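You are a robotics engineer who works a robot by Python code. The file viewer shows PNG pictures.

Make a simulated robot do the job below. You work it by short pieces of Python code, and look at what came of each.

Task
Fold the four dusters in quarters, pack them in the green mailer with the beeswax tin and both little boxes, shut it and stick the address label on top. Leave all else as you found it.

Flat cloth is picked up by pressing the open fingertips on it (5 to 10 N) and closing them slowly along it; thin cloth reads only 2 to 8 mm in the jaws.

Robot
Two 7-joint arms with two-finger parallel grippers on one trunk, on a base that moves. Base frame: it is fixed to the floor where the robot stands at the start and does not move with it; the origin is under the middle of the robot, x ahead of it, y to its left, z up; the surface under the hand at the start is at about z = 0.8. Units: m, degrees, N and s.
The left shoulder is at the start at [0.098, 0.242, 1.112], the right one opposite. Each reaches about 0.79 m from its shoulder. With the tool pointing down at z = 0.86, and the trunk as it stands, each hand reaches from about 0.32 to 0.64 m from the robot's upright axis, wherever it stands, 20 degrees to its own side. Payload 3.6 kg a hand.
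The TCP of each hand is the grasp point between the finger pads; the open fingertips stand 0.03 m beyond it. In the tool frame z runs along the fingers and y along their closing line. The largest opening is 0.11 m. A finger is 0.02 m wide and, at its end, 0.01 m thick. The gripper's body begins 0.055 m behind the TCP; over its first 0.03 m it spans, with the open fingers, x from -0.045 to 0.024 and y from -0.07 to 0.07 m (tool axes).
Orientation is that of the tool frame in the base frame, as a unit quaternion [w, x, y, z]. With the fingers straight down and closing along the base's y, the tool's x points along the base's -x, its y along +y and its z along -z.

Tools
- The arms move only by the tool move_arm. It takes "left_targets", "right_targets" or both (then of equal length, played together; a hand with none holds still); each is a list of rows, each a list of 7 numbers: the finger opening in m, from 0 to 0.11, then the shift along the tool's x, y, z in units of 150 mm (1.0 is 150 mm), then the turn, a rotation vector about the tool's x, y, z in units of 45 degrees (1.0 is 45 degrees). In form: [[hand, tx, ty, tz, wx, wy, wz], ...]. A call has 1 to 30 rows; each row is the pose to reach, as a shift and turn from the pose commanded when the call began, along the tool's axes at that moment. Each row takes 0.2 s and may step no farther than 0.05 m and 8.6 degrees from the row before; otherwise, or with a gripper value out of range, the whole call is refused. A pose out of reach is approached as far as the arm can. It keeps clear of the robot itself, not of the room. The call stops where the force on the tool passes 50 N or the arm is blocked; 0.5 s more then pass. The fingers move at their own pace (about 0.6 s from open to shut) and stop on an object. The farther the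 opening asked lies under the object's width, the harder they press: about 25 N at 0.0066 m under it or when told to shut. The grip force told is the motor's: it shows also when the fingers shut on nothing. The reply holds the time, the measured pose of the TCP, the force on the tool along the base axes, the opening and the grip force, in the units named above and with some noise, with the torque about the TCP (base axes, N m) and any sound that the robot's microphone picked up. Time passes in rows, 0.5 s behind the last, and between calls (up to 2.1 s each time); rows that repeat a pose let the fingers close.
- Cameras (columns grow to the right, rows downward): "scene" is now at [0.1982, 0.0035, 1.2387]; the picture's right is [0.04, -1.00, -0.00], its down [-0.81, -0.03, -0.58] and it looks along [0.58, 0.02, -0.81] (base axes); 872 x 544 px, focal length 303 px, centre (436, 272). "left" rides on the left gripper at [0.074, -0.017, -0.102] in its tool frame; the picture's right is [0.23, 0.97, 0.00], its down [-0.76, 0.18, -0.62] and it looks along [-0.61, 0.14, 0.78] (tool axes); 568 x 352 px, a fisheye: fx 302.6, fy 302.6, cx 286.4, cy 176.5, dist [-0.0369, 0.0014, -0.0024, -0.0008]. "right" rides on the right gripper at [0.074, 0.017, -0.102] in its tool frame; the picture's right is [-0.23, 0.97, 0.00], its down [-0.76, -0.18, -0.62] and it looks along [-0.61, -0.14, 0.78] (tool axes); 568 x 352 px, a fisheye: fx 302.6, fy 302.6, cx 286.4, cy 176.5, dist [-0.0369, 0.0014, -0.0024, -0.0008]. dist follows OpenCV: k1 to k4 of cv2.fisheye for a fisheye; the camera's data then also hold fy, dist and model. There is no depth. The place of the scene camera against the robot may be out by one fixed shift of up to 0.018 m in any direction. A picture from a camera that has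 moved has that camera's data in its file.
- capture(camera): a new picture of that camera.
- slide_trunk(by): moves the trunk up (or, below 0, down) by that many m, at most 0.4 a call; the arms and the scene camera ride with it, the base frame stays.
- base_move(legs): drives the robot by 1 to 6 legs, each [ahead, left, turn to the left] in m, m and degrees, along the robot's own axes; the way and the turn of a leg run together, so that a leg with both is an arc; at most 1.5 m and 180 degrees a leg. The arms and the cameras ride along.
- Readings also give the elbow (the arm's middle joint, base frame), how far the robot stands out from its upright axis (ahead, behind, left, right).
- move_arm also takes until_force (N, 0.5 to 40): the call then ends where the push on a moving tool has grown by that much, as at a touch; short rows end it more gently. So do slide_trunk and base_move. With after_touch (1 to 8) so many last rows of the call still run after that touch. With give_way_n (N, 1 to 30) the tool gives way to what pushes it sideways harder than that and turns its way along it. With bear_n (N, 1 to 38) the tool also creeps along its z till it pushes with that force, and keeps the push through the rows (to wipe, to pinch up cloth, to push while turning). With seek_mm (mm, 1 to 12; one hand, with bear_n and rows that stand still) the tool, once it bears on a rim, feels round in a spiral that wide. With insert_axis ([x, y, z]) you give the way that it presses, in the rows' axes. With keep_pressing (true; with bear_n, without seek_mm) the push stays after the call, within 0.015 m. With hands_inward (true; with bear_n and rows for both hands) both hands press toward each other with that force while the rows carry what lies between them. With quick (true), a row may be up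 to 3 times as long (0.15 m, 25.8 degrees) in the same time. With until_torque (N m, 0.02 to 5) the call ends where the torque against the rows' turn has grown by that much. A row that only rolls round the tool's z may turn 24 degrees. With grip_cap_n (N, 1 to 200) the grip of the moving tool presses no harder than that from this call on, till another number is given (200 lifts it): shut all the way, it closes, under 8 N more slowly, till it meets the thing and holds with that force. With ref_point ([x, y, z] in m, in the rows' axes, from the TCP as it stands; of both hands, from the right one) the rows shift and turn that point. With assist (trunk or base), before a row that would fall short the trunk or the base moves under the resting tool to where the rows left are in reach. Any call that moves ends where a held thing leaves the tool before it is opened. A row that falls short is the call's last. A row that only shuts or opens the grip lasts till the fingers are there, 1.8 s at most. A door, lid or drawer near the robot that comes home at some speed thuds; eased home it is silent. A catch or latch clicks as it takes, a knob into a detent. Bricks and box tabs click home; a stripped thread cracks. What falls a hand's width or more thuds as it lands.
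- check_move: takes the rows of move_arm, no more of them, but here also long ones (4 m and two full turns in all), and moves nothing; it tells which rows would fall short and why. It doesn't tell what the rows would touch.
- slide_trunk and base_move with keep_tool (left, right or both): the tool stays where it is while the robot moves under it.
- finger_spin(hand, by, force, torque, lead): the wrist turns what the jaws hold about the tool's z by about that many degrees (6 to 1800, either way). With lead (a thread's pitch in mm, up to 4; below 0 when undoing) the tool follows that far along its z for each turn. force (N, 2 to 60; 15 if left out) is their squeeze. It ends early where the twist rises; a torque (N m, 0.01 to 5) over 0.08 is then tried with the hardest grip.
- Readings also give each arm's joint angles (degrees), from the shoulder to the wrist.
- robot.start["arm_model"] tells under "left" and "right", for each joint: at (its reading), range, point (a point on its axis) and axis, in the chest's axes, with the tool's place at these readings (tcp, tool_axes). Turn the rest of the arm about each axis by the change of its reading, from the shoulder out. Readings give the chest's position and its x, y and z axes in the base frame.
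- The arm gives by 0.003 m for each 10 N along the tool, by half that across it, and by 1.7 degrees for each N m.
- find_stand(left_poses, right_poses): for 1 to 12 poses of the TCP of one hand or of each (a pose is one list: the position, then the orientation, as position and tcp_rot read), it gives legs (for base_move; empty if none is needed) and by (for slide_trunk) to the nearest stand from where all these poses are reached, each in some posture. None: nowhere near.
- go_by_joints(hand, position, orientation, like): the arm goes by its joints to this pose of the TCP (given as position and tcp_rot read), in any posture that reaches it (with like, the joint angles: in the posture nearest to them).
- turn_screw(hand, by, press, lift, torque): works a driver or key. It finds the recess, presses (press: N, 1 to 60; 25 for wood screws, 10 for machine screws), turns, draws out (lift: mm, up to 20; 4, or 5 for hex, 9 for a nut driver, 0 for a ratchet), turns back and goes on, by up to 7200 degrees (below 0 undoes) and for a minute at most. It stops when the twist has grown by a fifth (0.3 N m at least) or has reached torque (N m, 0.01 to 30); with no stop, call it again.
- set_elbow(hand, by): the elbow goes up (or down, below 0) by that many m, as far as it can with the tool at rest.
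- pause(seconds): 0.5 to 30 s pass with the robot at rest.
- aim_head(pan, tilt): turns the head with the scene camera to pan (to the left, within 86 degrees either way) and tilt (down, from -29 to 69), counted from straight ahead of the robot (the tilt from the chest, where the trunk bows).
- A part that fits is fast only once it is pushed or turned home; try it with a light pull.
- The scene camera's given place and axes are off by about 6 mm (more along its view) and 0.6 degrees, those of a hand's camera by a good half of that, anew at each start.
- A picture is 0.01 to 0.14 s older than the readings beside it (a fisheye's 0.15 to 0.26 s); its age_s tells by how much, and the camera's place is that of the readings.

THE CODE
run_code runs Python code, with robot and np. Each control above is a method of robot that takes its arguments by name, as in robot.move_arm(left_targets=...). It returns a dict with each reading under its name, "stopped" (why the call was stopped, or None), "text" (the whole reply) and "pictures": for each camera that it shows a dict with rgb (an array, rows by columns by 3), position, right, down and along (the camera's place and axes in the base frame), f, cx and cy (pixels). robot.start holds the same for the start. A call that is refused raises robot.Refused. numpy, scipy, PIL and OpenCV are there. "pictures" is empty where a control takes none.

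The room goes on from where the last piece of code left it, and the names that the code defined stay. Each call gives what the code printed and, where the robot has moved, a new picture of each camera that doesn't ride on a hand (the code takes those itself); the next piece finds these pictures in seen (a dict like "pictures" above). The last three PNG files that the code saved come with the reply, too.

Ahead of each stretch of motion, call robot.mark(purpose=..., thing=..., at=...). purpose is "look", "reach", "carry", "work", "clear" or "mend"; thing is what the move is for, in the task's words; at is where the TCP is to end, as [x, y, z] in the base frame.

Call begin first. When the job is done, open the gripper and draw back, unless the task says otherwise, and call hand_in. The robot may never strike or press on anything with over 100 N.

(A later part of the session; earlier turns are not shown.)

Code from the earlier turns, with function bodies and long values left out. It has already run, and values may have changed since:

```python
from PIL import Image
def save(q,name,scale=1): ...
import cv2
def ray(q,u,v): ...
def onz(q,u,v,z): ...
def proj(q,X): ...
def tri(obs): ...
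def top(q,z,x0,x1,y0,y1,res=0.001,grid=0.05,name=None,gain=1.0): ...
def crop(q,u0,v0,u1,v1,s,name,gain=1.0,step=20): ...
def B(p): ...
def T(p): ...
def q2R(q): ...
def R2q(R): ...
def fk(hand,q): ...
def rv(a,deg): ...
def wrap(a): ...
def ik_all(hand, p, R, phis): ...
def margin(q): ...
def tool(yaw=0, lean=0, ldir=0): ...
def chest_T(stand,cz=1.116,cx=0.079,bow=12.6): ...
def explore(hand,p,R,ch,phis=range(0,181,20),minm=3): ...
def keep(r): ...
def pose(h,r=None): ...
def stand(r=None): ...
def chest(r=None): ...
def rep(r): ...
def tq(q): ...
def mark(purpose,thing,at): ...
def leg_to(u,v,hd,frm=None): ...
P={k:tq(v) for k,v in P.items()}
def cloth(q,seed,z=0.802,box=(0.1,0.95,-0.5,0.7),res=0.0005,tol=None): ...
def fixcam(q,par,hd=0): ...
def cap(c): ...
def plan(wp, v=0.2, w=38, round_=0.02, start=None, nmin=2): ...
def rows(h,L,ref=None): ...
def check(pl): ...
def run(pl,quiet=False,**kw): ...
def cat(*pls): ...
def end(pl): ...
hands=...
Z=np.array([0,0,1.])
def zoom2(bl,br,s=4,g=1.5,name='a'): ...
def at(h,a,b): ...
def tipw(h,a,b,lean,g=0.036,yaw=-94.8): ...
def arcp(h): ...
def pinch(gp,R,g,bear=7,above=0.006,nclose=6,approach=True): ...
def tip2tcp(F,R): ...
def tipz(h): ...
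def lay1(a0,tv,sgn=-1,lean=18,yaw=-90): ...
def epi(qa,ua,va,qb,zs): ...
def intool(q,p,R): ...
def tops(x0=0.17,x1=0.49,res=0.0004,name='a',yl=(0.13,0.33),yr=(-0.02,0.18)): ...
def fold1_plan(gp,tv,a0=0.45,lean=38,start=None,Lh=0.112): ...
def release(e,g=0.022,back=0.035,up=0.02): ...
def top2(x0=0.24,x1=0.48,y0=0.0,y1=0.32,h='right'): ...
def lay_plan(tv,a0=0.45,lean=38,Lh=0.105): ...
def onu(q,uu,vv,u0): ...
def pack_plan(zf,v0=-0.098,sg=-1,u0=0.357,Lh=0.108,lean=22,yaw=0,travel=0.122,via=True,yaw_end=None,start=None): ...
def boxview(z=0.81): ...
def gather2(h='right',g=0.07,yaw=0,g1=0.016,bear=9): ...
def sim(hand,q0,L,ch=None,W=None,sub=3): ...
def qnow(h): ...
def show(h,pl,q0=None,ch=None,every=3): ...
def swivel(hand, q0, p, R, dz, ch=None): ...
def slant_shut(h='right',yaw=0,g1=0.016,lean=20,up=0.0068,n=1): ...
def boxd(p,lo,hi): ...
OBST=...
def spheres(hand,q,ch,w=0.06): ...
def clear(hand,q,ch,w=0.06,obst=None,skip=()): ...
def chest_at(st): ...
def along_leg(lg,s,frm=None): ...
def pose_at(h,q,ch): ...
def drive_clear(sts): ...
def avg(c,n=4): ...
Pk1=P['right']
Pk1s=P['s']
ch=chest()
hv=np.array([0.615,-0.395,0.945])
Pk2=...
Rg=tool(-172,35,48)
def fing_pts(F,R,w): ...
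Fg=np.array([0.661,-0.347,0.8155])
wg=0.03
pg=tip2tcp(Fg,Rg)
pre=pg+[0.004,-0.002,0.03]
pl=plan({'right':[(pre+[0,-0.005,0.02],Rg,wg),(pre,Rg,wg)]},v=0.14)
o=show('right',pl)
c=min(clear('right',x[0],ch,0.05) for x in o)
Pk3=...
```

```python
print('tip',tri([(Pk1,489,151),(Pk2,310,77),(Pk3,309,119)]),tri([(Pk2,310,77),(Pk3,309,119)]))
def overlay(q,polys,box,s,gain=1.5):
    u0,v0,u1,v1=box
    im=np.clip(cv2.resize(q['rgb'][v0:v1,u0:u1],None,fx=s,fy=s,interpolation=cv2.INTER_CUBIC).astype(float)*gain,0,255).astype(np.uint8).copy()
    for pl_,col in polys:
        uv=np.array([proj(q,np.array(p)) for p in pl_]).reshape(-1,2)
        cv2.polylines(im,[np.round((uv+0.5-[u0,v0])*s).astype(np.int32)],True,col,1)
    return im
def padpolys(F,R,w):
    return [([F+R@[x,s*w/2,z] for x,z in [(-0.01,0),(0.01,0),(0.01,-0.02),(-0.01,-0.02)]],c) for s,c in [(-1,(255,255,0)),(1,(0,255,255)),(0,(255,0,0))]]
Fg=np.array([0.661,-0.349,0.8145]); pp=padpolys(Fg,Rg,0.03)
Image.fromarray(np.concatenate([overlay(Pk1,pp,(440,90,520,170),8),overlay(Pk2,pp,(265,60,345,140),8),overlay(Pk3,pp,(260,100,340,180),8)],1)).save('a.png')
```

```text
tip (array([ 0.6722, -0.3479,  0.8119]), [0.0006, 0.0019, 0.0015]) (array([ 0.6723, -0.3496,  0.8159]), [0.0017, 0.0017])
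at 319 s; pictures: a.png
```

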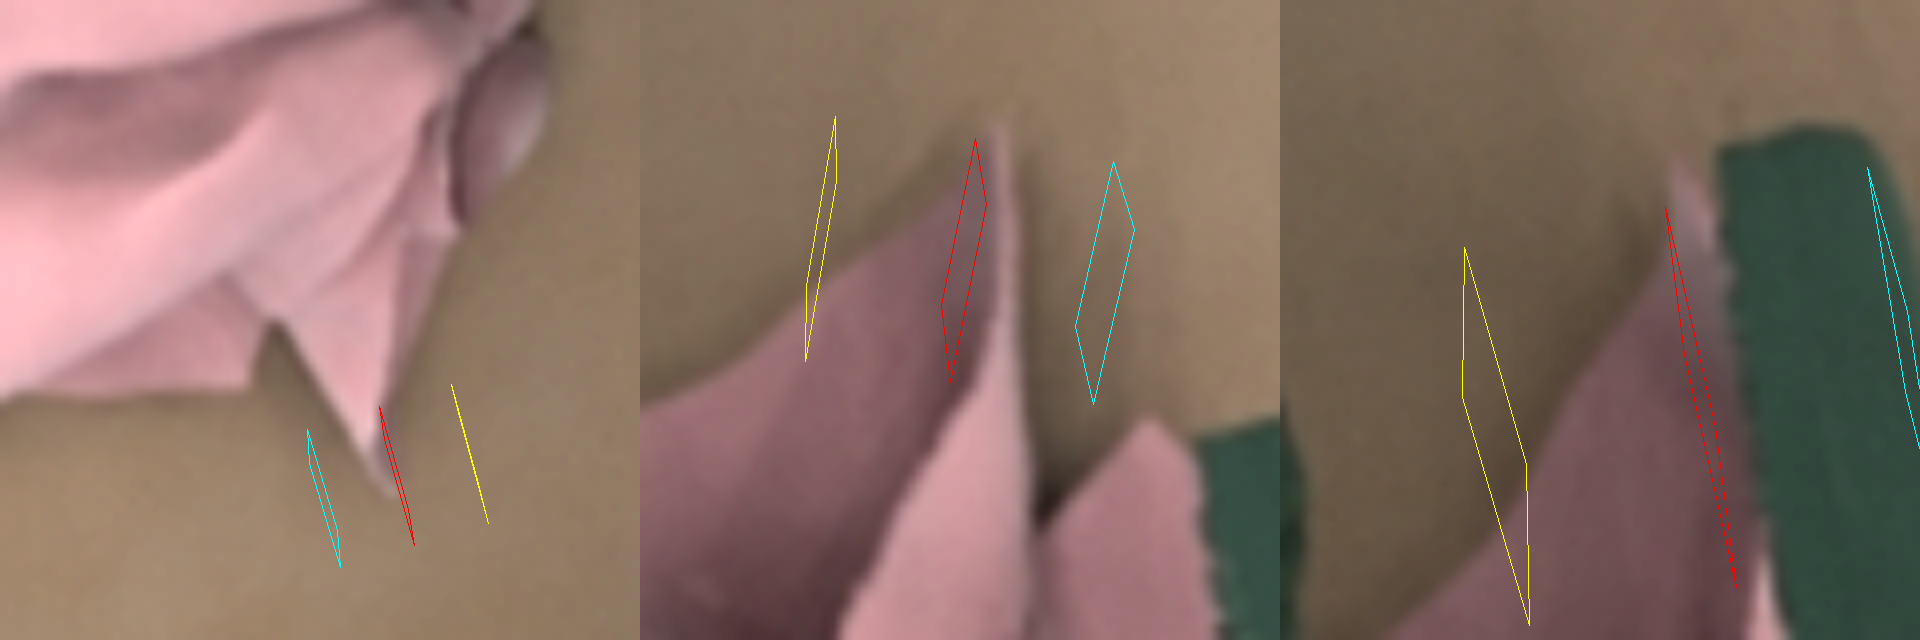

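```python
Fg=np.array([0.657,-0.350,0.8128]); pg=tip2tcp(Fg,Rg)
pl=plan({'right':[(pg+[0.003,-0.002,0.012],Rg,0.028),(pg,Rg,0.028)]},v=0.07,round_=0.004)
pl['right']+=[(pg,Rg,0.028),(pg,Rg,0.0)]
r=run(pl)
hands(); crop(P['right'],200,40,380,250,5,'a',1.5)
```

```text
t 320.3 stopped None stand [-0.11  -0.461 22.3  ] chest z 1.1376 out [0.76, 0.28, 0.53, 0.41]
  L [0.281  0.0088 0.9809] z [ 0.01  0.   -1.  ] x [-0.37  0.93 -0.  ] w 0.0403 g 0.0 F [-1.3  0.4 -0.4] el [0.   0.09 1.14] q [ 103   51  -86   94  131 -117   -8]
  R [ 0.6454 -0.3628  0.8364] z [ 0.39  0.43 -0.82] x [0.9  0.03 0.44] w 0.0018 g 24.7 F [0.3 0.1 0.3] el [ 0.37 -0.64  1.07] q [  88   25  -94   52 -108   47   31]
  >> right joints allow a turn about the tool's z of: [150.0, -200.0]
  >> stops so far: 1, the hardest at 60 N
at 320 s; pictures: scene, hands.png, a.png
```

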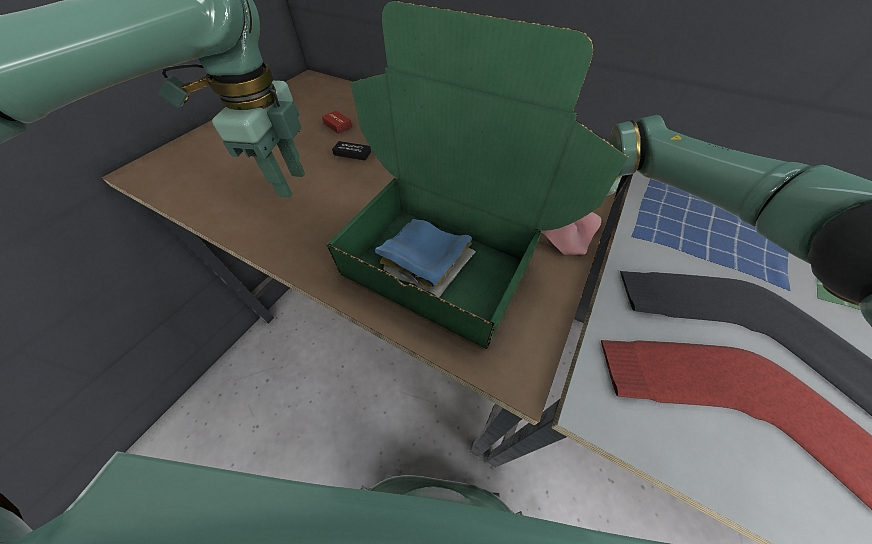

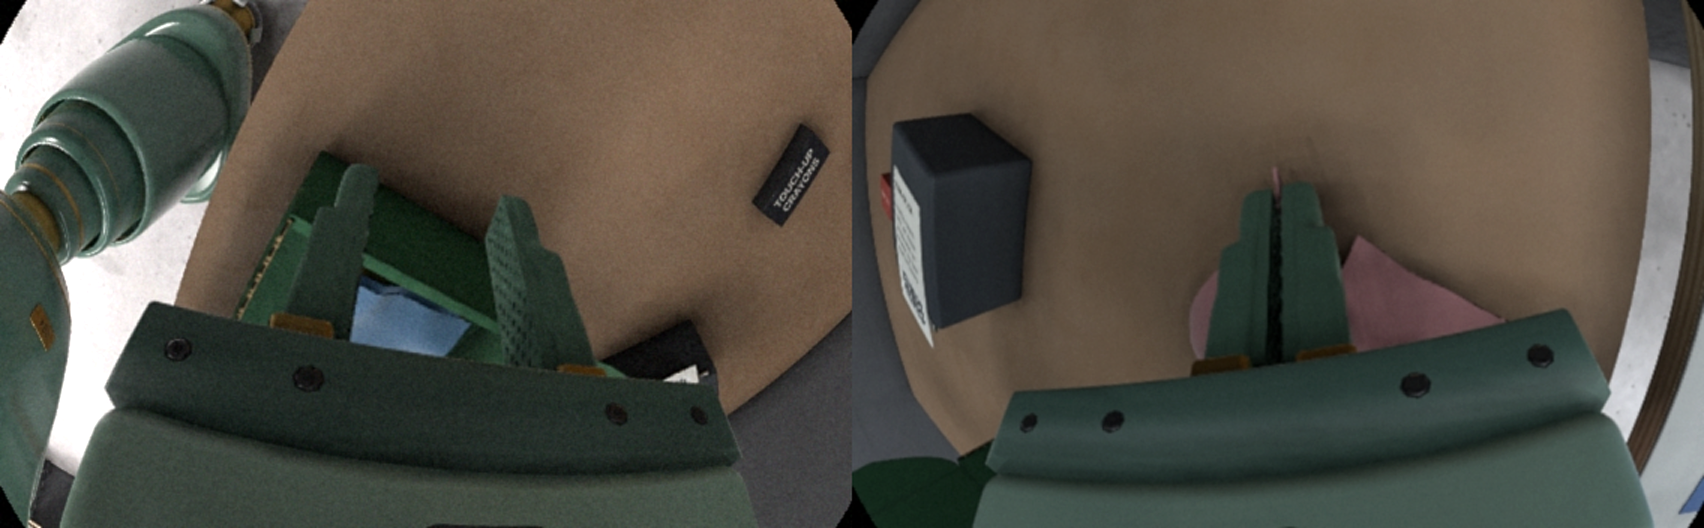

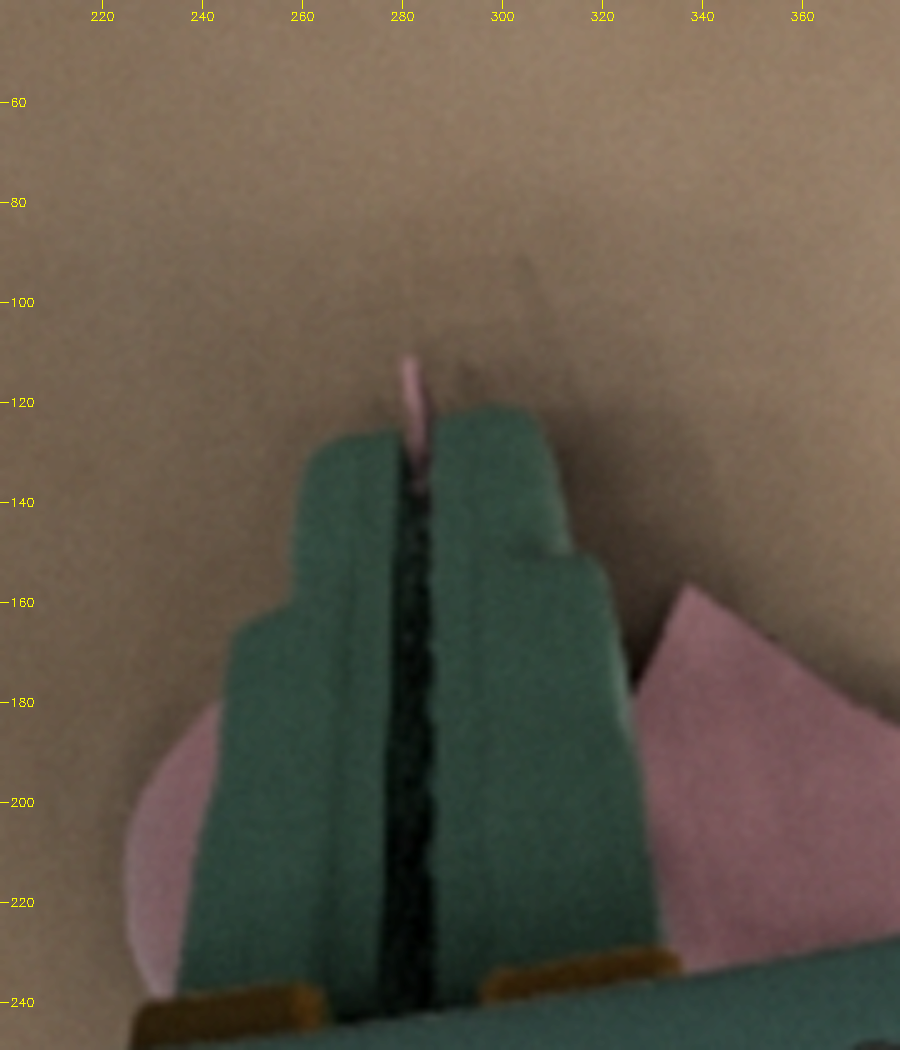

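```python
Ra=tool(-150,40,52); Rb=tool(-130,45,58)
pl=plan({'right':[(tip2tcp((0.645,-0.355,0.87),Rg),Rg,0),(tip2tcp((0.615,-0.375,0.96),Ra),Ra,0),(tip2tcp((0.60,-0.385,1.03),Rb),Rb,0)]},v=0.11,round_=0.02)
o=show('right',pl); c=min(clear('right',x[0],ch,0.01) for x in o); print(c)
if c[0]>0.02 and check(pl):
    mark('carry','pink duster',end(pl)['right'][0]); r=run(pl)
    hands(); P['s']=cap('scene')
```

```text
0 [ 0.644 -0.363  0.843] el [ 0.37 -0.64  1.07] wr [ 0.57 -0.44  1.  ] q [  89   26  -94   53 -108   47   32] err 0.0 margin 48 j 2
3 [ 0.63  -0.371  0.904] el [ 0.38 -0.67  1.11] wr [ 0.56 -0.45  1.06] q [  96   32  -96   66 -111   53   36] err 0.0 margin 51 j 3
6 [ 0.61  -0.385  0.964] el [ 0.37 -0.72  1.14] wr [ 0.53 -0.48  1.11] q [ 103   40  -96   79 -111   54   26] err 0.0 margin 50 j 3
9 [ 0.594 -0.398  1.025] el [ 0.36 -0.75  1.16] wr [ 0.52 -0.51  1.16] q [ 108   46  -95   86 -106   55    8] err 0.0 margin 52 j 3
11 [ 0.589 -0.403  1.051] el [ 0.36 -0.76  1.17] wr [ 0.52 -0.52  1.19] q [ 110   47  -94   87 -103   56   -1] err 0.0 margin 53 j 3
(0.039, 'flaps', 'body')
check: 12 rows every row is in reach
t 323.3 stopped None stand [-0.11  -0.461 22.3  ] chest z 1.1375 out [0.7, 0.28, 0.53, 0.52]
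  L [0.2811 0.0087 0.9808] z [ 0.01  0.   -1.  ] x [-0.37  0.93 -0.  ] w 0.0403 g 0.1 F [-1.2  0.5 -0.5] el [0.   0.09 1.14] q [ 103   51  -86   94  131 -117   -8]
  R [ 0.5888 -0.4018  1.0522] z [ 0.37  0.6  -0.71] x [0.49 0.52 0.7 ] w 0.0018 g 25.3 F [ 0.2 -0.1 -0.2] el [ 0.36 -0.76  1.17] q [ 111   47  -94   88 -103   56   -1]
  >> right joints allow a turn about the tool's z of: [180.0, -170.0]
  >> stops so far: 1, the hardest at 60 N
at 324 s; pictures: scene, hands.png
```

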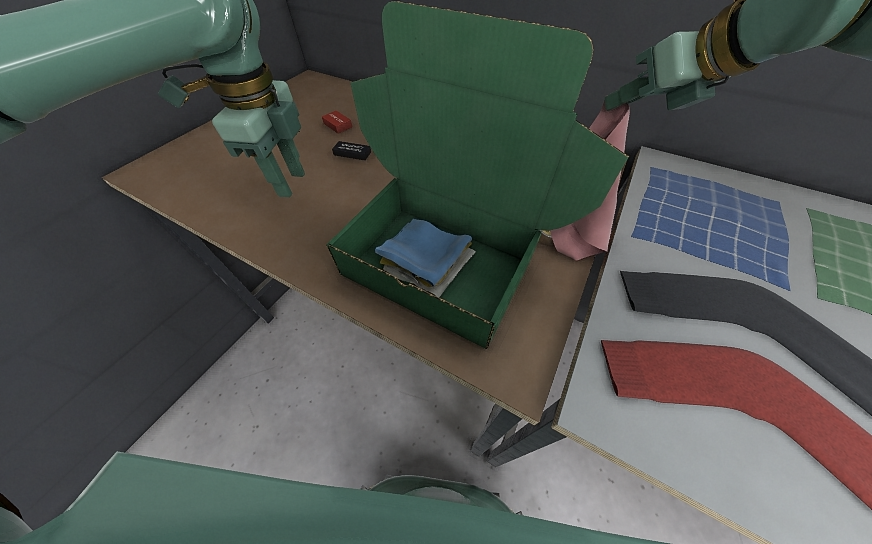

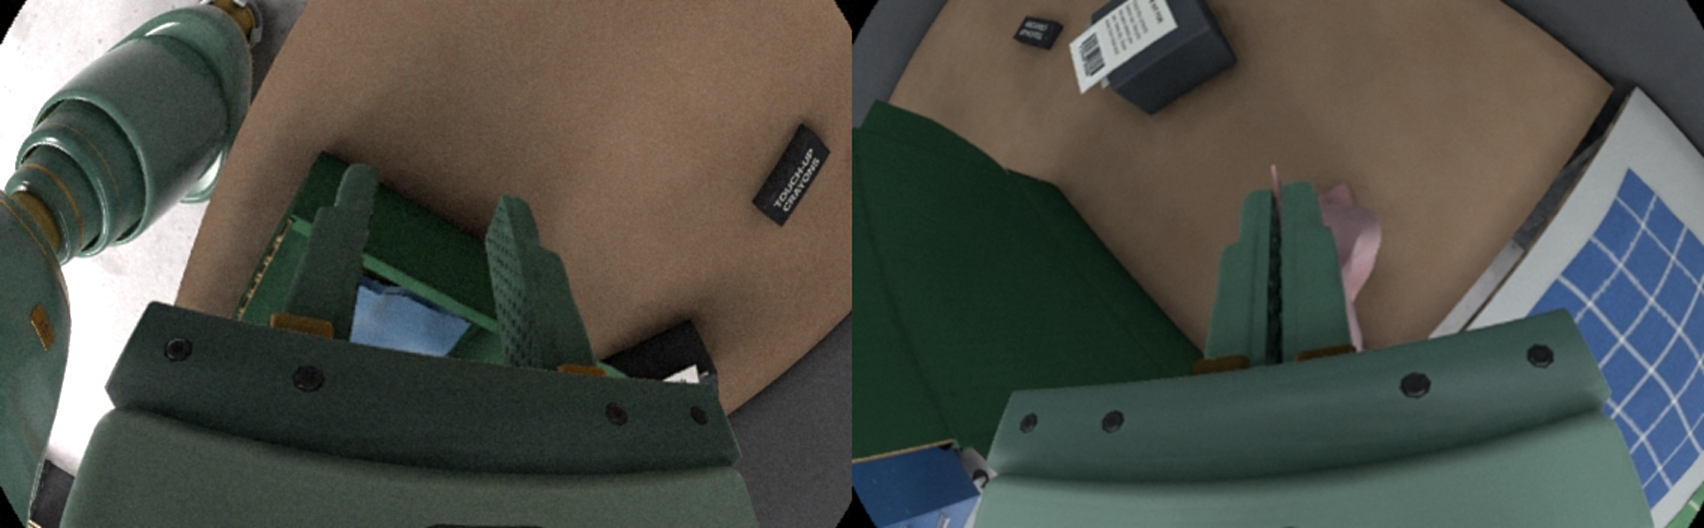

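```python
Ra=tool(-115,52,65); Rb=tool(-105,58,72)
pl=plan({'right':[(tip2tcp((0.585,-0.395,1.19),Ra),Ra,0),(tip2tcp((0.555,-0.50,1.21),Rb),Rb,0)]},v=0.15,round_=0.02)
o=show('right',pl); c=min(clear('right',x[0],ch,0.01) for x in o); print(c)
if c[0]>0.02 and check(pl):
    mark('carry','pink duster',end(pl)['right'][0]); r=run(pl)
    hands(); P['s']=cap('scene')
```

```text
0 [ 0.588 -0.403  1.062] el [ 0.36 -0.76  1.17] wr [ 0.52 -0.52  1.2 ] q [ 111   47  -94   87 -102   57   -3] err 0.0 margin 53 j 3
3 [ 0.581 -0.41   1.144] el [ 0.35 -0.77  1.2 ] wr [ 0.51 -0.54  1.27] q [118  48 -90  85 -96  63 -16] err 0.0 margin 52 j 1
6 [ 0.57  -0.437  1.21 ] el [ 0.34 -0.78  1.21] wr [ 0.51 -0.58  1.32] q [122  51 -86  83 -89  70 -30] err 0.0 margin 47 j 1
9 [ 0.549 -0.515  1.224] el [ 0.31 -0.84  1.19] wr [ 0.5  -0.67  1.33] q [121  64 -82  87 -81  74 -46] err 0.0 margin 48 j 1
10 [ 0.547 -0.524  1.226] el [ 0.3  -0.85  1.19] wr [ 0.5  -0.68  1.33] q [121  65 -81  88 -80  75 -48] err 0.0 margin 48 j 1
(0.049, 'flaps', 'body')
check: 11 rows every row is in reach
t 327.1 stopped None stand [-0.11  -0.461 22.3  ] chest z 1.1373 out [0.61, 0.28, 0.53, 0.58]
  L [0.281  0.0087 0.9809] z [ 0.01  0.   -1.  ] x [-0.37  0.93 -0.  ] w 0.0403 g 0.1 F [-1.2  0.6 -0.4] el [0.   0.09 1.14] q [ 103   51  -86   94  131 -117   -8]
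  R [ 0.5464 -0.5241  1.2259] z [ 0.26  0.81 -0.53] x [0.12 0.52 0.85] w 0.0018 g 25.1 F [ 0.2 -0.3 -0.3] el [ 0.3  -0.85  1.19] q [122  65 -82  88 -80  75 -48]
  >> right joints allow a turn about the tool's z of: [220.0, -120.0]
  >> stops so far: 1, the hardest at 60 N
at 328 s; pictures: scene, hands.png
```

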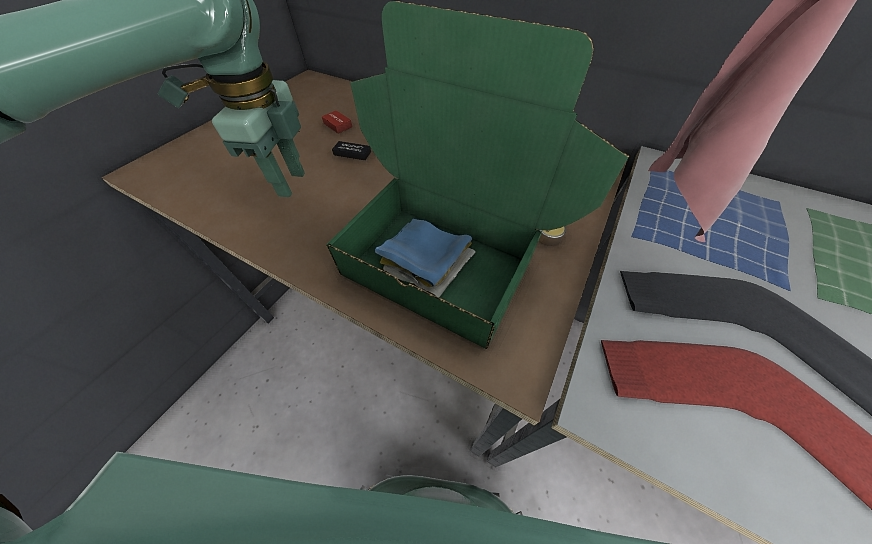

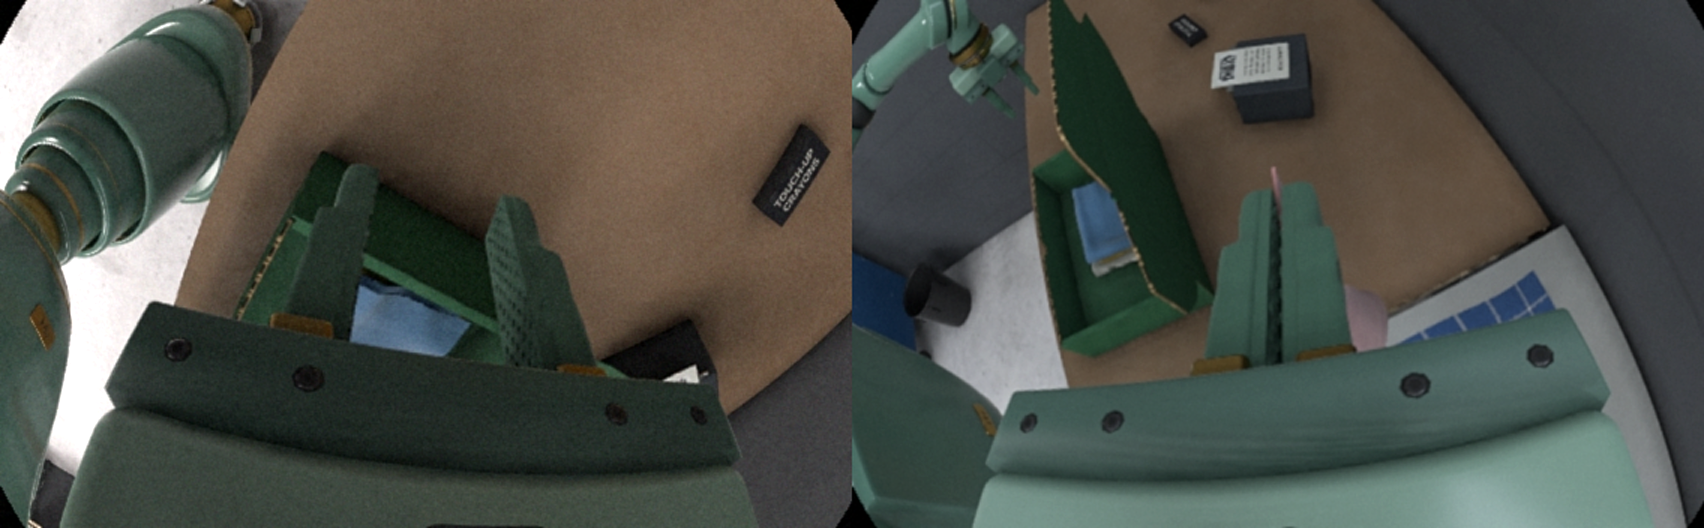

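```python
P['s']=avg('scene'); Tin1=P['s']
crop(P['s'],525,215,585,260,14,'a',1.4)
crop(P['s'],620,0,872,260,4,'b',1.3)
for uv in [(553,244),(564,235),(553,237),(564,230)]: print(uv,[np.round(onz(P['s'],*uv,z),3) for z in (0.80,0.82)])
```

```text
(553, 244) [array([ 0.514, -0.399,  0.8  ]), array([ 0.494, -0.398,  0.82 ])]
(564, 235) [array([ 0.549, -0.411,  0.8  ]), array([ 0.528, -0.41 ,  0.82 ])]
(553, 237) [array([ 0.533, -0.393,  0.8  ]), array([ 0.512, -0.393,  0.82 ])]
(564, 230) [array([ 0.563, -0.407,  0.8  ]), array([ 0.541, -0.407,  0.82 ])]
at 330 s; pictures: a.png, b.png
```

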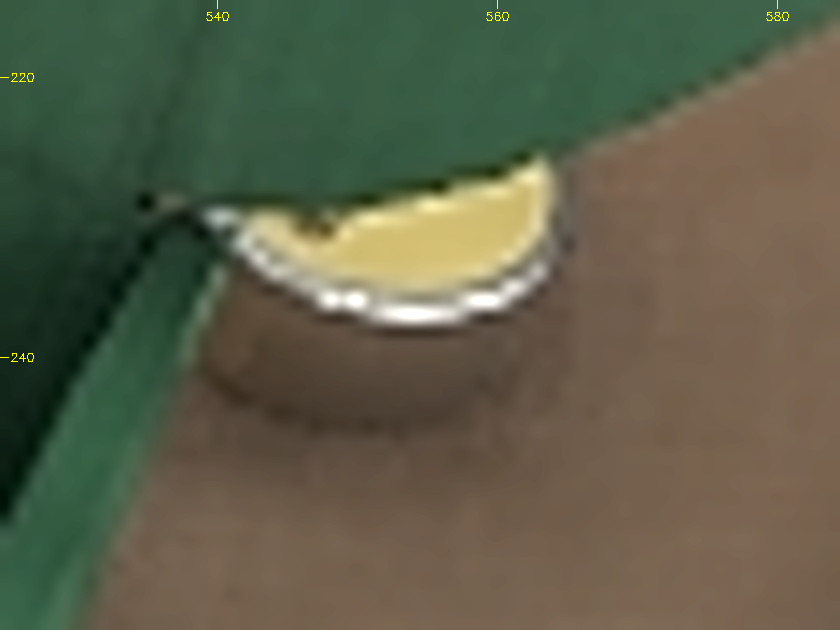

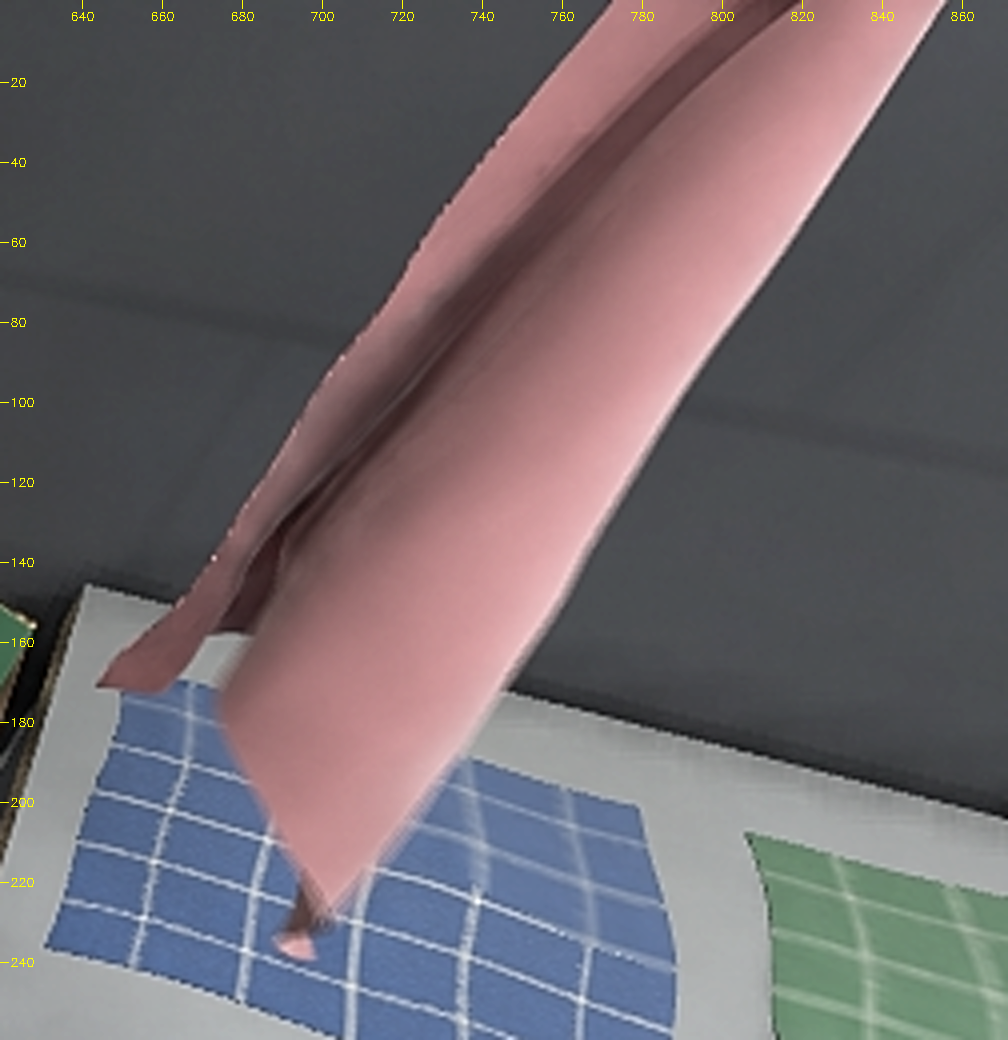

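```python
s0=stand(); Rz=rv([0,0,1],s0[2])
Fh=np.array([s0[0],s0[1],0])+Rz@np.array([0.455,0.0,1.262]); Rh=Rz@tool(-90,62,90)
print(Fh)
Ra=tool(-90,60,88)
pl=plan({'right':[(tip2tcp((0.50,-0.56,1.24),tool(-100,58,78)),tool(-100,58,78),0),(tip2tcp((0.37,-0.55,1.26),Ra),Ra,0),(tip2tcp((0.315,-0.43,1.262),tool(-78,61,102)),tool(-78,61,102),0),(tip2tcp(Fh,Rh),Rh,0)]},v=0.16,round_=0.04)
o=show('right',pl); c=min(clear('right',x[0],ch,0.01) for x in o); print(c); check(pl)
sts=[(-0.19,-0.19,0.8),(-0.20,0.05,0.8)]
frm=stand(); legs=[]
for st in sts:
    lg=leg_to(*st,frm=frm); legs.append(lg)
    ob={k:v for k,v in OBST.items() if k!='wallL'}
    print(min(clear('left',qnow('left'),chest_at(along_leg(lg,s,frm)),obst=ob) for s in np.linspace(0,1,21)),[np.round(pose_at('right',o[-1][0],chest_at(along_leg(lg,s,frm)))[0],2).tolist() for s in (0,0.5,1)])
    frm=np.array(st)
lg=leg_to(*sts[-1]); print('one leg',min(clear('left',qnow('left'),chest_at(along_leg(lg,s)),obst=ob) for s in np.linspace(0,1,21)),[np.round(pose_at('right',o[-1][0],chest_at(along_leg(lg,s)))[0],2).tolist() for s in (0,0.25,0.5,0.75,1)])
```

```text
[ 0.3115 -0.2883  1.262 ]
0 [ 0.54  -0.531  1.23 ] el [ 0.3  -0.85  1.19] wr [ 0.49 -0.69  1.33] q [122  66 -81  88 -79  76 -49] err 0.0 margin 47 j 1
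3 [ 0.475 -0.577  1.257] el [ 0.27 -0.89  1.19] wr [ 0.45 -0.74  1.36] q [127  75 -79  95 -76  87 -55] err 0.0 margin 43 j 1
6 [ 0.391 -0.57   1.271] el [ 0.24 -0.9   1.18] wr [ 0.38 -0.73  1.37] q [130  80 -75 108 -69  88 -51] err 0.0 margin 36 j 4
9 [ 0.341 -0.504  1.276] el [ 0.27 -0.88  1.2 ] wr [ 0.36 -0.67  1.37] q [129  73 -74 114 -62  80 -44] err 0.0 margin 30 j 4
12 [ 0.322 -0.414  1.276] el [ 0.31 -0.82  1.22] wr [ 0.37 -0.58  1.37] q [126  58 -74 111 -60  71 -41] err 0.0 margin 32 j 4
15 [ 0.321 -0.323  1.276] el [ 0.35 -0.74  1.24] wr [ 0.38 -0.48  1.37] q [124  42 -76 100 -60  67 -44] err 0.0 margin 43 j 4
16 [ 0.322 -0.313  1.276] el [ 0.35 -0.73  1.24] wr [ 0.39 -0.47  1.37] q [123  40 -76  99 -60  67 -44] err 0.0 margin 45 j 4
(0.102, 'lid', 'body')
check: 17 rows every row is in reach
(0.055, 'flaps', 'body') [[0.32, -0.31, 1.28], [0.29, -0.26, 1.28], [0.27, -0.21, 1.28]]
(0.058, 'flaps', 'body') [[0.27, -0.21, 1.28], [0.26, -0.09, 1.28], [0.26, 0.03, 1.28]]
one leg (0.076, 'flaps', 'body') [[0.32, -0.31, 1.28], [0.29, -0.23, 1.28], [0.27, -0.14, 1.28], [0.26, -0.06, 1.28], [0.26, 0.03, 1.28]]
at 332 s; pictures: scene
```

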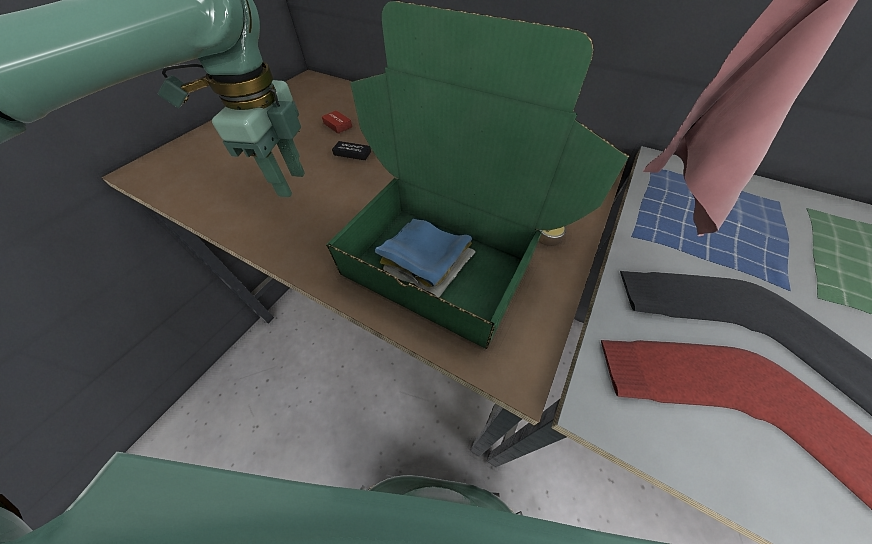

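```python
mark('carry','pink duster',(0.255,0.03,1.276))
r=run(pl)
if not r['stopped']:
    r=rep(robot.base_move(legs=[leg_to(-0.20,0.05,0.8)]))
hands(); P['s']=cap('scene')
```

```text
t 336.0 stopped None stand [-0.11  -0.461 22.3  ] chest z 1.1373 out [0.59, 0.28, 0.53, 0.49]
  L [0.281  0.0086 0.981 ] z [ 0.01  0.   -1.  ] x [-0.37  0.93 -0.  ] w 0.0403 g 0.2 F [-1.1  0.8 -0.3] el [0.   0.09 1.14] q [ 103   51  -86   94  131 -117   -8]
  R [ 0.3211 -0.3123  1.2741] z [-0.33  0.82 -0.47] x [-0.18  0.44  0.88] w 0.0018 g 24.9 F [ 0.2 -0.5  0.2] el [ 0.35 -0.73  1.24] q [123  40 -76  99 -60  66 -44]
  >> right joints allow a turn about the tool's z of: [270.0, -130.0]
  >> stops so far: 1, the hardest at 60 N
t 339.6 stopped None stand [-0.202  0.051  0.7  ] chest z 1.1374 out [0.59, 0.28, 0.53, 0.49]
  L [0.3372 0.3437 0.9808] z [ 0.01 -0.   -1.  ] x [ 0.  1. -0.] w 0.0403 g 0.0 F [-0.9  1.2 -0.3] el [0.11 0.52 1.14] q [ 103   51  -86   94  131 -117   -8]
  R [0.2558 0.0301 1.2742] z [-0.    0.88 -0.47] x [-0.01  0.47  0.88] w 0.0018 g 25.6 F [ 0.3 -0.2 -0.3] el [ 0.13 -0.37  1.24] q [123  40 -76  99 -60  66 -44]
  >> stops so far: 1, the hardest at 60 N
at 340 s; pictures: scene, hands.png
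```

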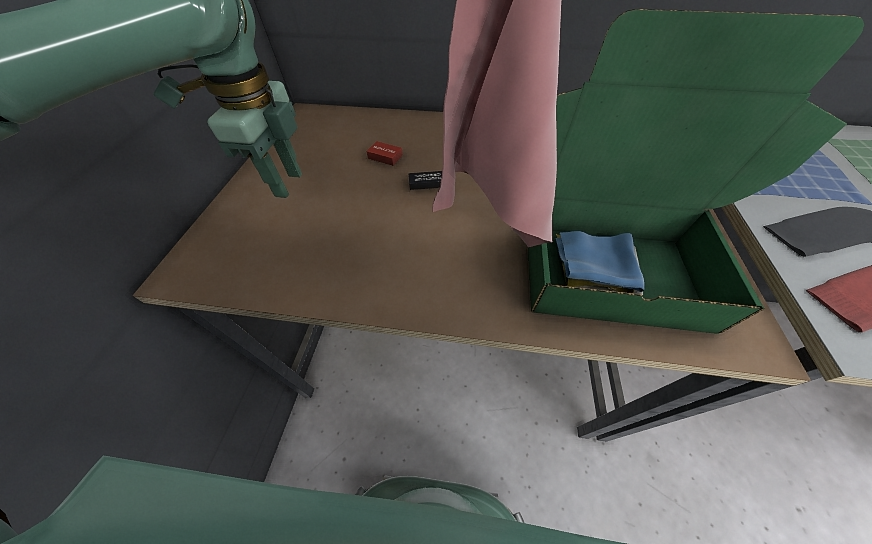

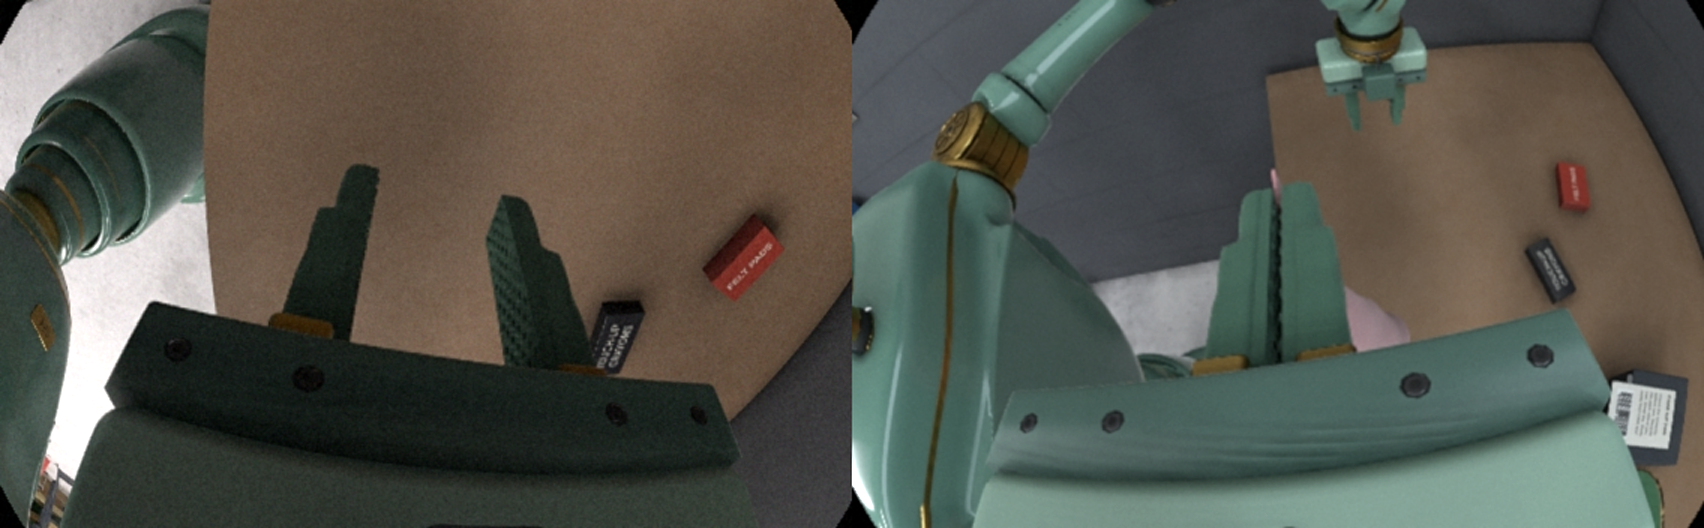

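```python
qs=[cap('scene') for _ in range(3)]; P['s']=qs[-1]
ims=[np.clip(cv2.resize(q['rgb'][0:270,410:580],None,fx=3.5,fy=3.5,interpolation=cv2.INTER_CUBIC)*1.4,0,255).astype(np.uint8) for q in qs]
Image.fromarray(np.concatenate(ims,1)).save('b.png')
crop(P['s'],410,0,580,270,4,'a',1.4)
print(P['s'].keys())
```

```text
dict_keys(['position', 'right', 'down', 'along', 'f', 'cx', 'cy', 'age_s', 'rgb'])
at 343 s; pictures: b.png, a.png
```

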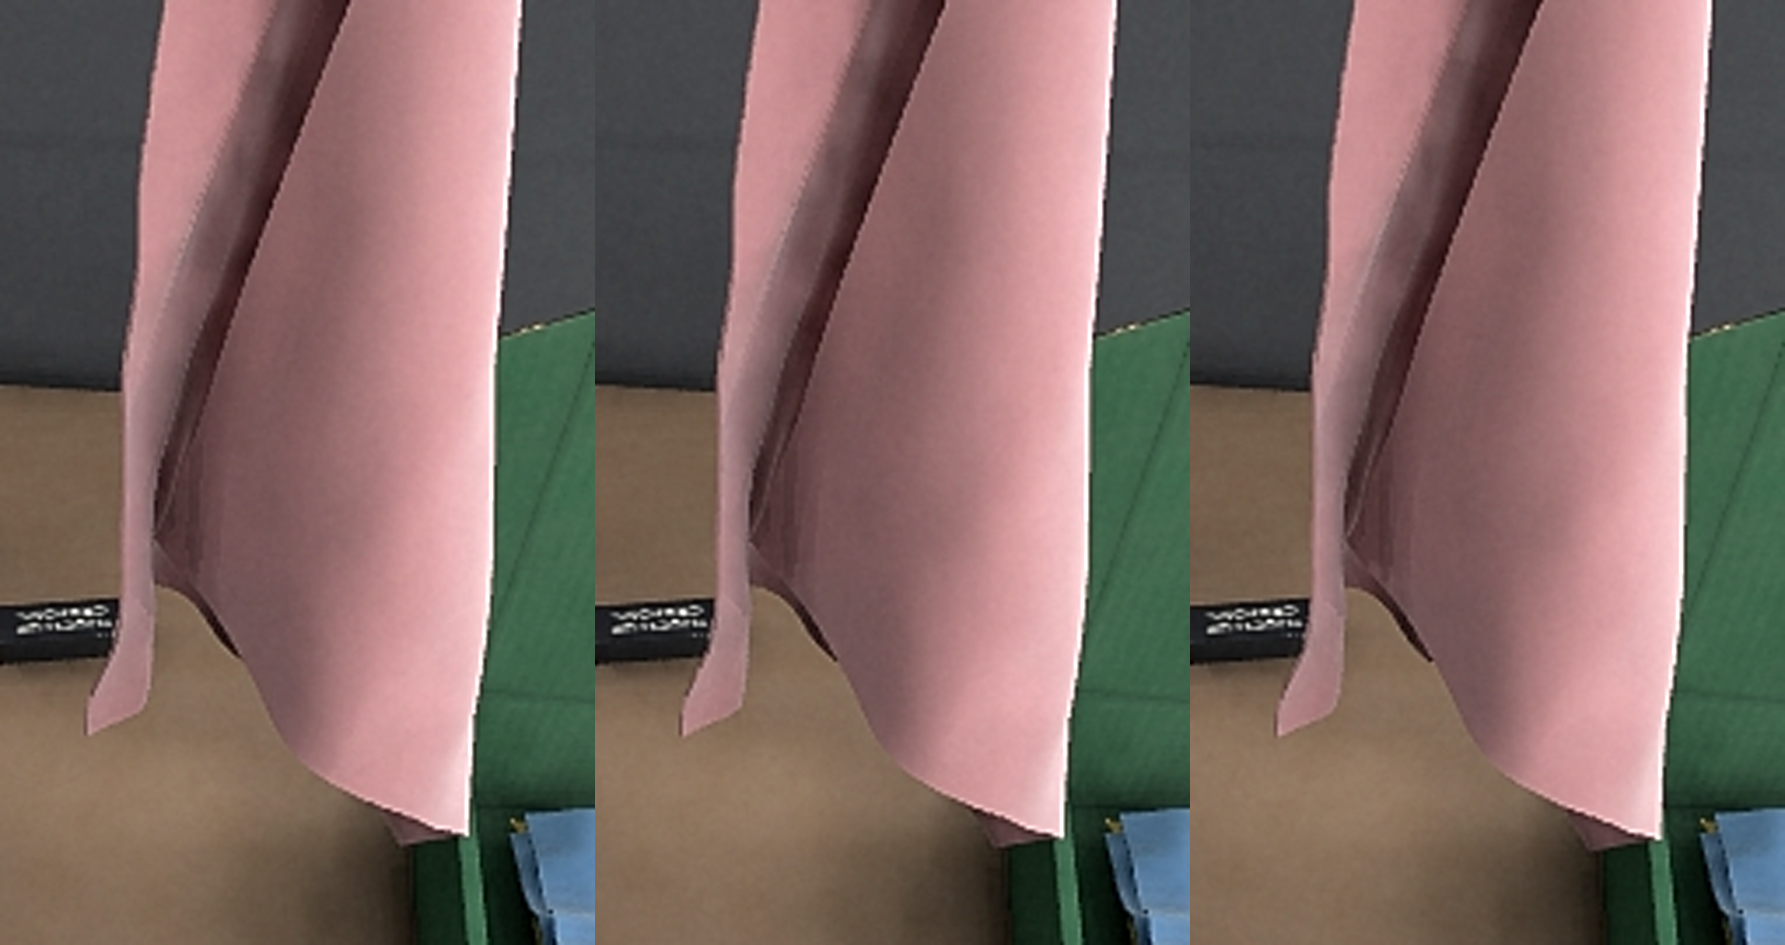

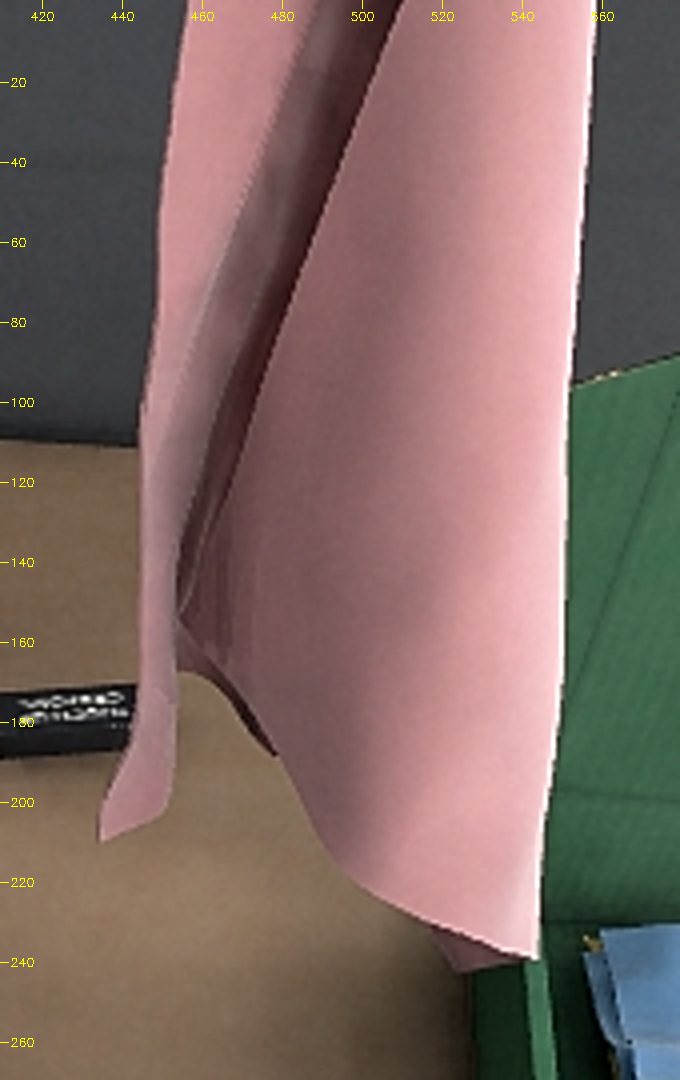

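```python
q=P['s']; pA,RA=pose('right'); A=pA+RA[:,2]*0.027
print(q['position'],q['along'],A)
def raydir(q,u,v):
    d=onz(q,u,v,0.5)-np.array(q['position']); return d/np.linalg.norm(d)
for uv in [(434.5,209.5),(543,239),(523,243),(454,155),(478,188)]:
    d=raydir(q,*uv); o=np.array(q['position'])
    ts=np.linspace(0.2,0.7,501); X=o+ts[:,None]*d; dist=np.linalg.norm(X-A,axis=1); i=dist.argmin()
    print(uv,'min dist',round(dist[i],3),np.round(X[i],3),[np.round(X[j],3).tolist() for j in np.where(np.diff(np.sign(dist-0.24)))[0]],[np.round(X[j],3).tolist() for j in np.where(np.diff(np.sign(dist-0.335)))[0]])
```

```text
[-0.0225  0.0552  1.2599] [ 0.5788  0.0804 -0.8115] [0.2557 0.0539 1.2615]
(434.5, 209.5) min dist 0.192 [0.124 0.076 1.124] [[0.229, 0.091, 1.026]] [[0.324, 0.105, 0.938]]
(543, 239) min dist 0.208 [0.111 0.007 1.119] [[0.181, -0.019, 1.045]] [[0.277, -0.053, 0.945]]
(523, 243) min dist 0.21 [0.11  0.018 1.115] [[0.177, -0.001, 1.042]] [[0.273, -0.027, 0.937]]
(454, 155) min dist 0.154 [0.171 0.068 1.134] [[0.324, 0.079, 1.033]] [[0.419, 0.085, 0.971]]
(478, 188) min dist 0.174 [0.147 0.049 1.125] [[0.276, 0.045, 1.023]] [[0.371, 0.042, 0.947]]
at 343 s; pictures: none, as the robot has not moved
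```

```python
B0=np.array([0.229,0.091,1.026]); dA=np.array([0.08,0.035,-0.025]); B1=B0+dA
ch=chest()
for ld in [-35,-45,-55]:
    Rl=tool(ld,76,ld); d=Rl[:,2]
    Fg=B1+d*0.02+Z*0.012; pre=tip2tcp(Fg-d*0.06,Rl)
    pl=plan({'left':[((0.30,0.30,1.0),tool(-75,35,-70),0.04),(pre,Rl,0.04),(tip2tcp(Fg,Rl),Rl,0.04)]},v=0.2,w=40)
    print(ld); o=show('left',pl,every=4)
```

```text
-35
0 [0.335 0.341 0.982] el [0.1  0.52 1.14] wr [0.33 0.35 1.17] q [ 103   52  -85   95  131 -115   -8] err 0.0 margin 33 j 5
4 [0.305 0.305 0.998] el [0.04 0.57 1.12] wr [0.27 0.4  1.16] q [ 92  65 -74 108 129 -86 -11] err 0.0 margin 35 j 5
8 [0.278 0.236 1.014] el [0.   0.58 1.1 ] wr [0.18 0.36 1.12] q [ 82  72 -71 132  91 -46  15] err 0.0 margin 12 j 4
12 [0.266 0.158 1.026] el [0.04 0.54 1.01] wr [0.11 0.26 1.07] q [ 60  56 -62 145  27 -62  78] err 0.0 margin -1 j 4
14 [0.301 0.132 1.015] el [0.07 0.51 1.  ] wr [0.15 0.24 1.06] q [ 62  48 -64 137  26 -62  75] err 0.0 margin 7 j 4
-45
0 [0.335 0.341 0.982] el [0.1  0.52 1.14] wr [0.33 0.35 1.17] q [ 103   52  -85   95  131 -115   -8] err 0.0 margin 33 j 5
4 [0.304 0.304 0.998] el [0.04 0.57 1.12] wr [0.27 0.4  1.16] q [ 92  65 -73 109 129 -85 -11] err 0.0 margin 35 j 4
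8 [0.278 0.23  1.017] el [0.   0.58 1.1 ] wr [0.19 0.36 1.12] q [ 80  72 -70 130  94 -41   8] err 0.0 margin 13 j 4
12 [0.293 0.142 1.019] el [0.05 0.53 1.01] wr [0.16 0.27 1.06] q [ 61  54 -60 135  36 -44  58] err 0.0 margin 8 j 4
13 [0.302 0.133 1.015] el [0.06 0.52 1.01] wr [0.17 0.26 1.06] q [ 61  52 -61 133  35 -44  58] err 0.0 margin 11 j 4
-55
0 [0.335 0.341 0.982] el [0.1  0.52 1.14] wr [0.33 0.35 1.17] q [ 103   52  -85   95  131 -115   -8] err 0.0 margin 33 j 5
4 [0.306 0.306 0.997] el [0.04 0.57 1.12] wr [0.28 0.4  1.16] q [ 93  64 -74 108 129 -87 -11] err 0.0 margin 35 j 5
8 [0.284 0.235 1.016] el [0.01 0.58 1.1 ] wr [0.21 0.38 1.12] q [ 80  72 -69 125 110 -44  -8] err 0.0 margin 18 j 4
12 [0.296 0.144 1.018] el [0.05 0.54 1.03] wr [0.19 0.29 1.06] q [ 64  57 -62 129  55 -29  32] err 0.0 margin 14 j 4
13 [0.303 0.134 1.015] el [0.06 0.53 1.02] wr [0.2  0.28 1.06] q [ 64  54 -62 128  54 -30  33] err 0.0 margin 16 j 4
at 343 s; pictures: none, as the robot has not moved
```

```python
dA=np.array([0.09,0.0,-0.015]); B1=B0+dA
ld=-42; Rl=tool(ld,74,ld); d=Rl[:,2]
Fg=B1+d*0.02+Z*0.012; pre=tip2tcp(Fg-d*0.065,Rl)
pA,RA=pose('right')
pl=plan({'left':[((0.33,0.235,0.995),tool(-78,18,-60),0.04),((0.295,0.17,1.01),tool(-58,48,-48),0.04),(pre,Rl,0.04)],
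         'right':[(pA+dA*0.5,RA,0),(pA+dA*0.9,RA,0),(pA+dA,RA,0)]},v=0.2,w=38)
o=show('left',pl,every=2); o2=show('right',pl,every=8); print(B1,pre)
```

```text
0 [0.336 0.331 0.982] el [0.11 0.52 1.14] wr [0.33 0.34 1.17] q [ 103   50  -85   95  130 -115   -6] err 0.0 margin 33 j 5
2 [0.331 0.259 0.992] el [0.12 0.51 1.14] wr [0.31 0.3  1.18] q [ 101   48  -81  102  125 -101    4] err 0.0 margin 39 j 5
4 [0.32  0.216 0.999] el [0.11 0.52 1.12] wr [0.27 0.29 1.17] q [ 96  51 -77 112 114 -86  13] err 0.0 margin 32 j 4
6 [0.305 0.188 1.006] el [0.09 0.53 1.1 ] wr [0.23 0.28 1.15] q [ 91  54 -74 122  98 -72  25] err 0.0 margin 21 j 4
8 [0.29  0.165 1.016] el [0.08 0.54 1.09] wr [0.19 0.28 1.13] q [ 84  56 -71 132  77 -62  41] err 0.0 margin 12 j 4
10 [0.275 0.149 1.033] el [0.07 0.54 1.06] wr [0.15 0.27 1.11] q [ 74  56 -66 139  54 -57  58] err 0.0 margin 4 j 4
12 [0.265 0.139 1.044] el [0.06 0.53 1.03] wr [0.13 0.26 1.1 ] q [ 67  54 -62 143  39 -58  69] err 0.0 margin 0 j 4
0 [0.261 0.03  1.273] el [ 0.13 -0.36  1.24] wr [ 0.26 -0.14  1.36] q [123  39 -76  98 -61  67 -45] err 0.0 margin 45 j 4
8 [0.338 0.03  1.26 ] el [ 0.16 -0.33  1.23] wr [ 0.34 -0.14  1.35] q [120  32 -78  80 -61  75 -60] err 0.0 margin 50 j 1
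12 [0.346 0.03  1.259] el [ 0.16 -0.32  1.23] wr [ 0.35 -0.14  1.35] q [120  31 -78  78 -61  76 -62] err 0.0 margin 50 j 1
[0.319 0.091 1.011] [0.2654 0.1392 1.0437]
at 343 s; pictures: none, as the robot has not moved
```

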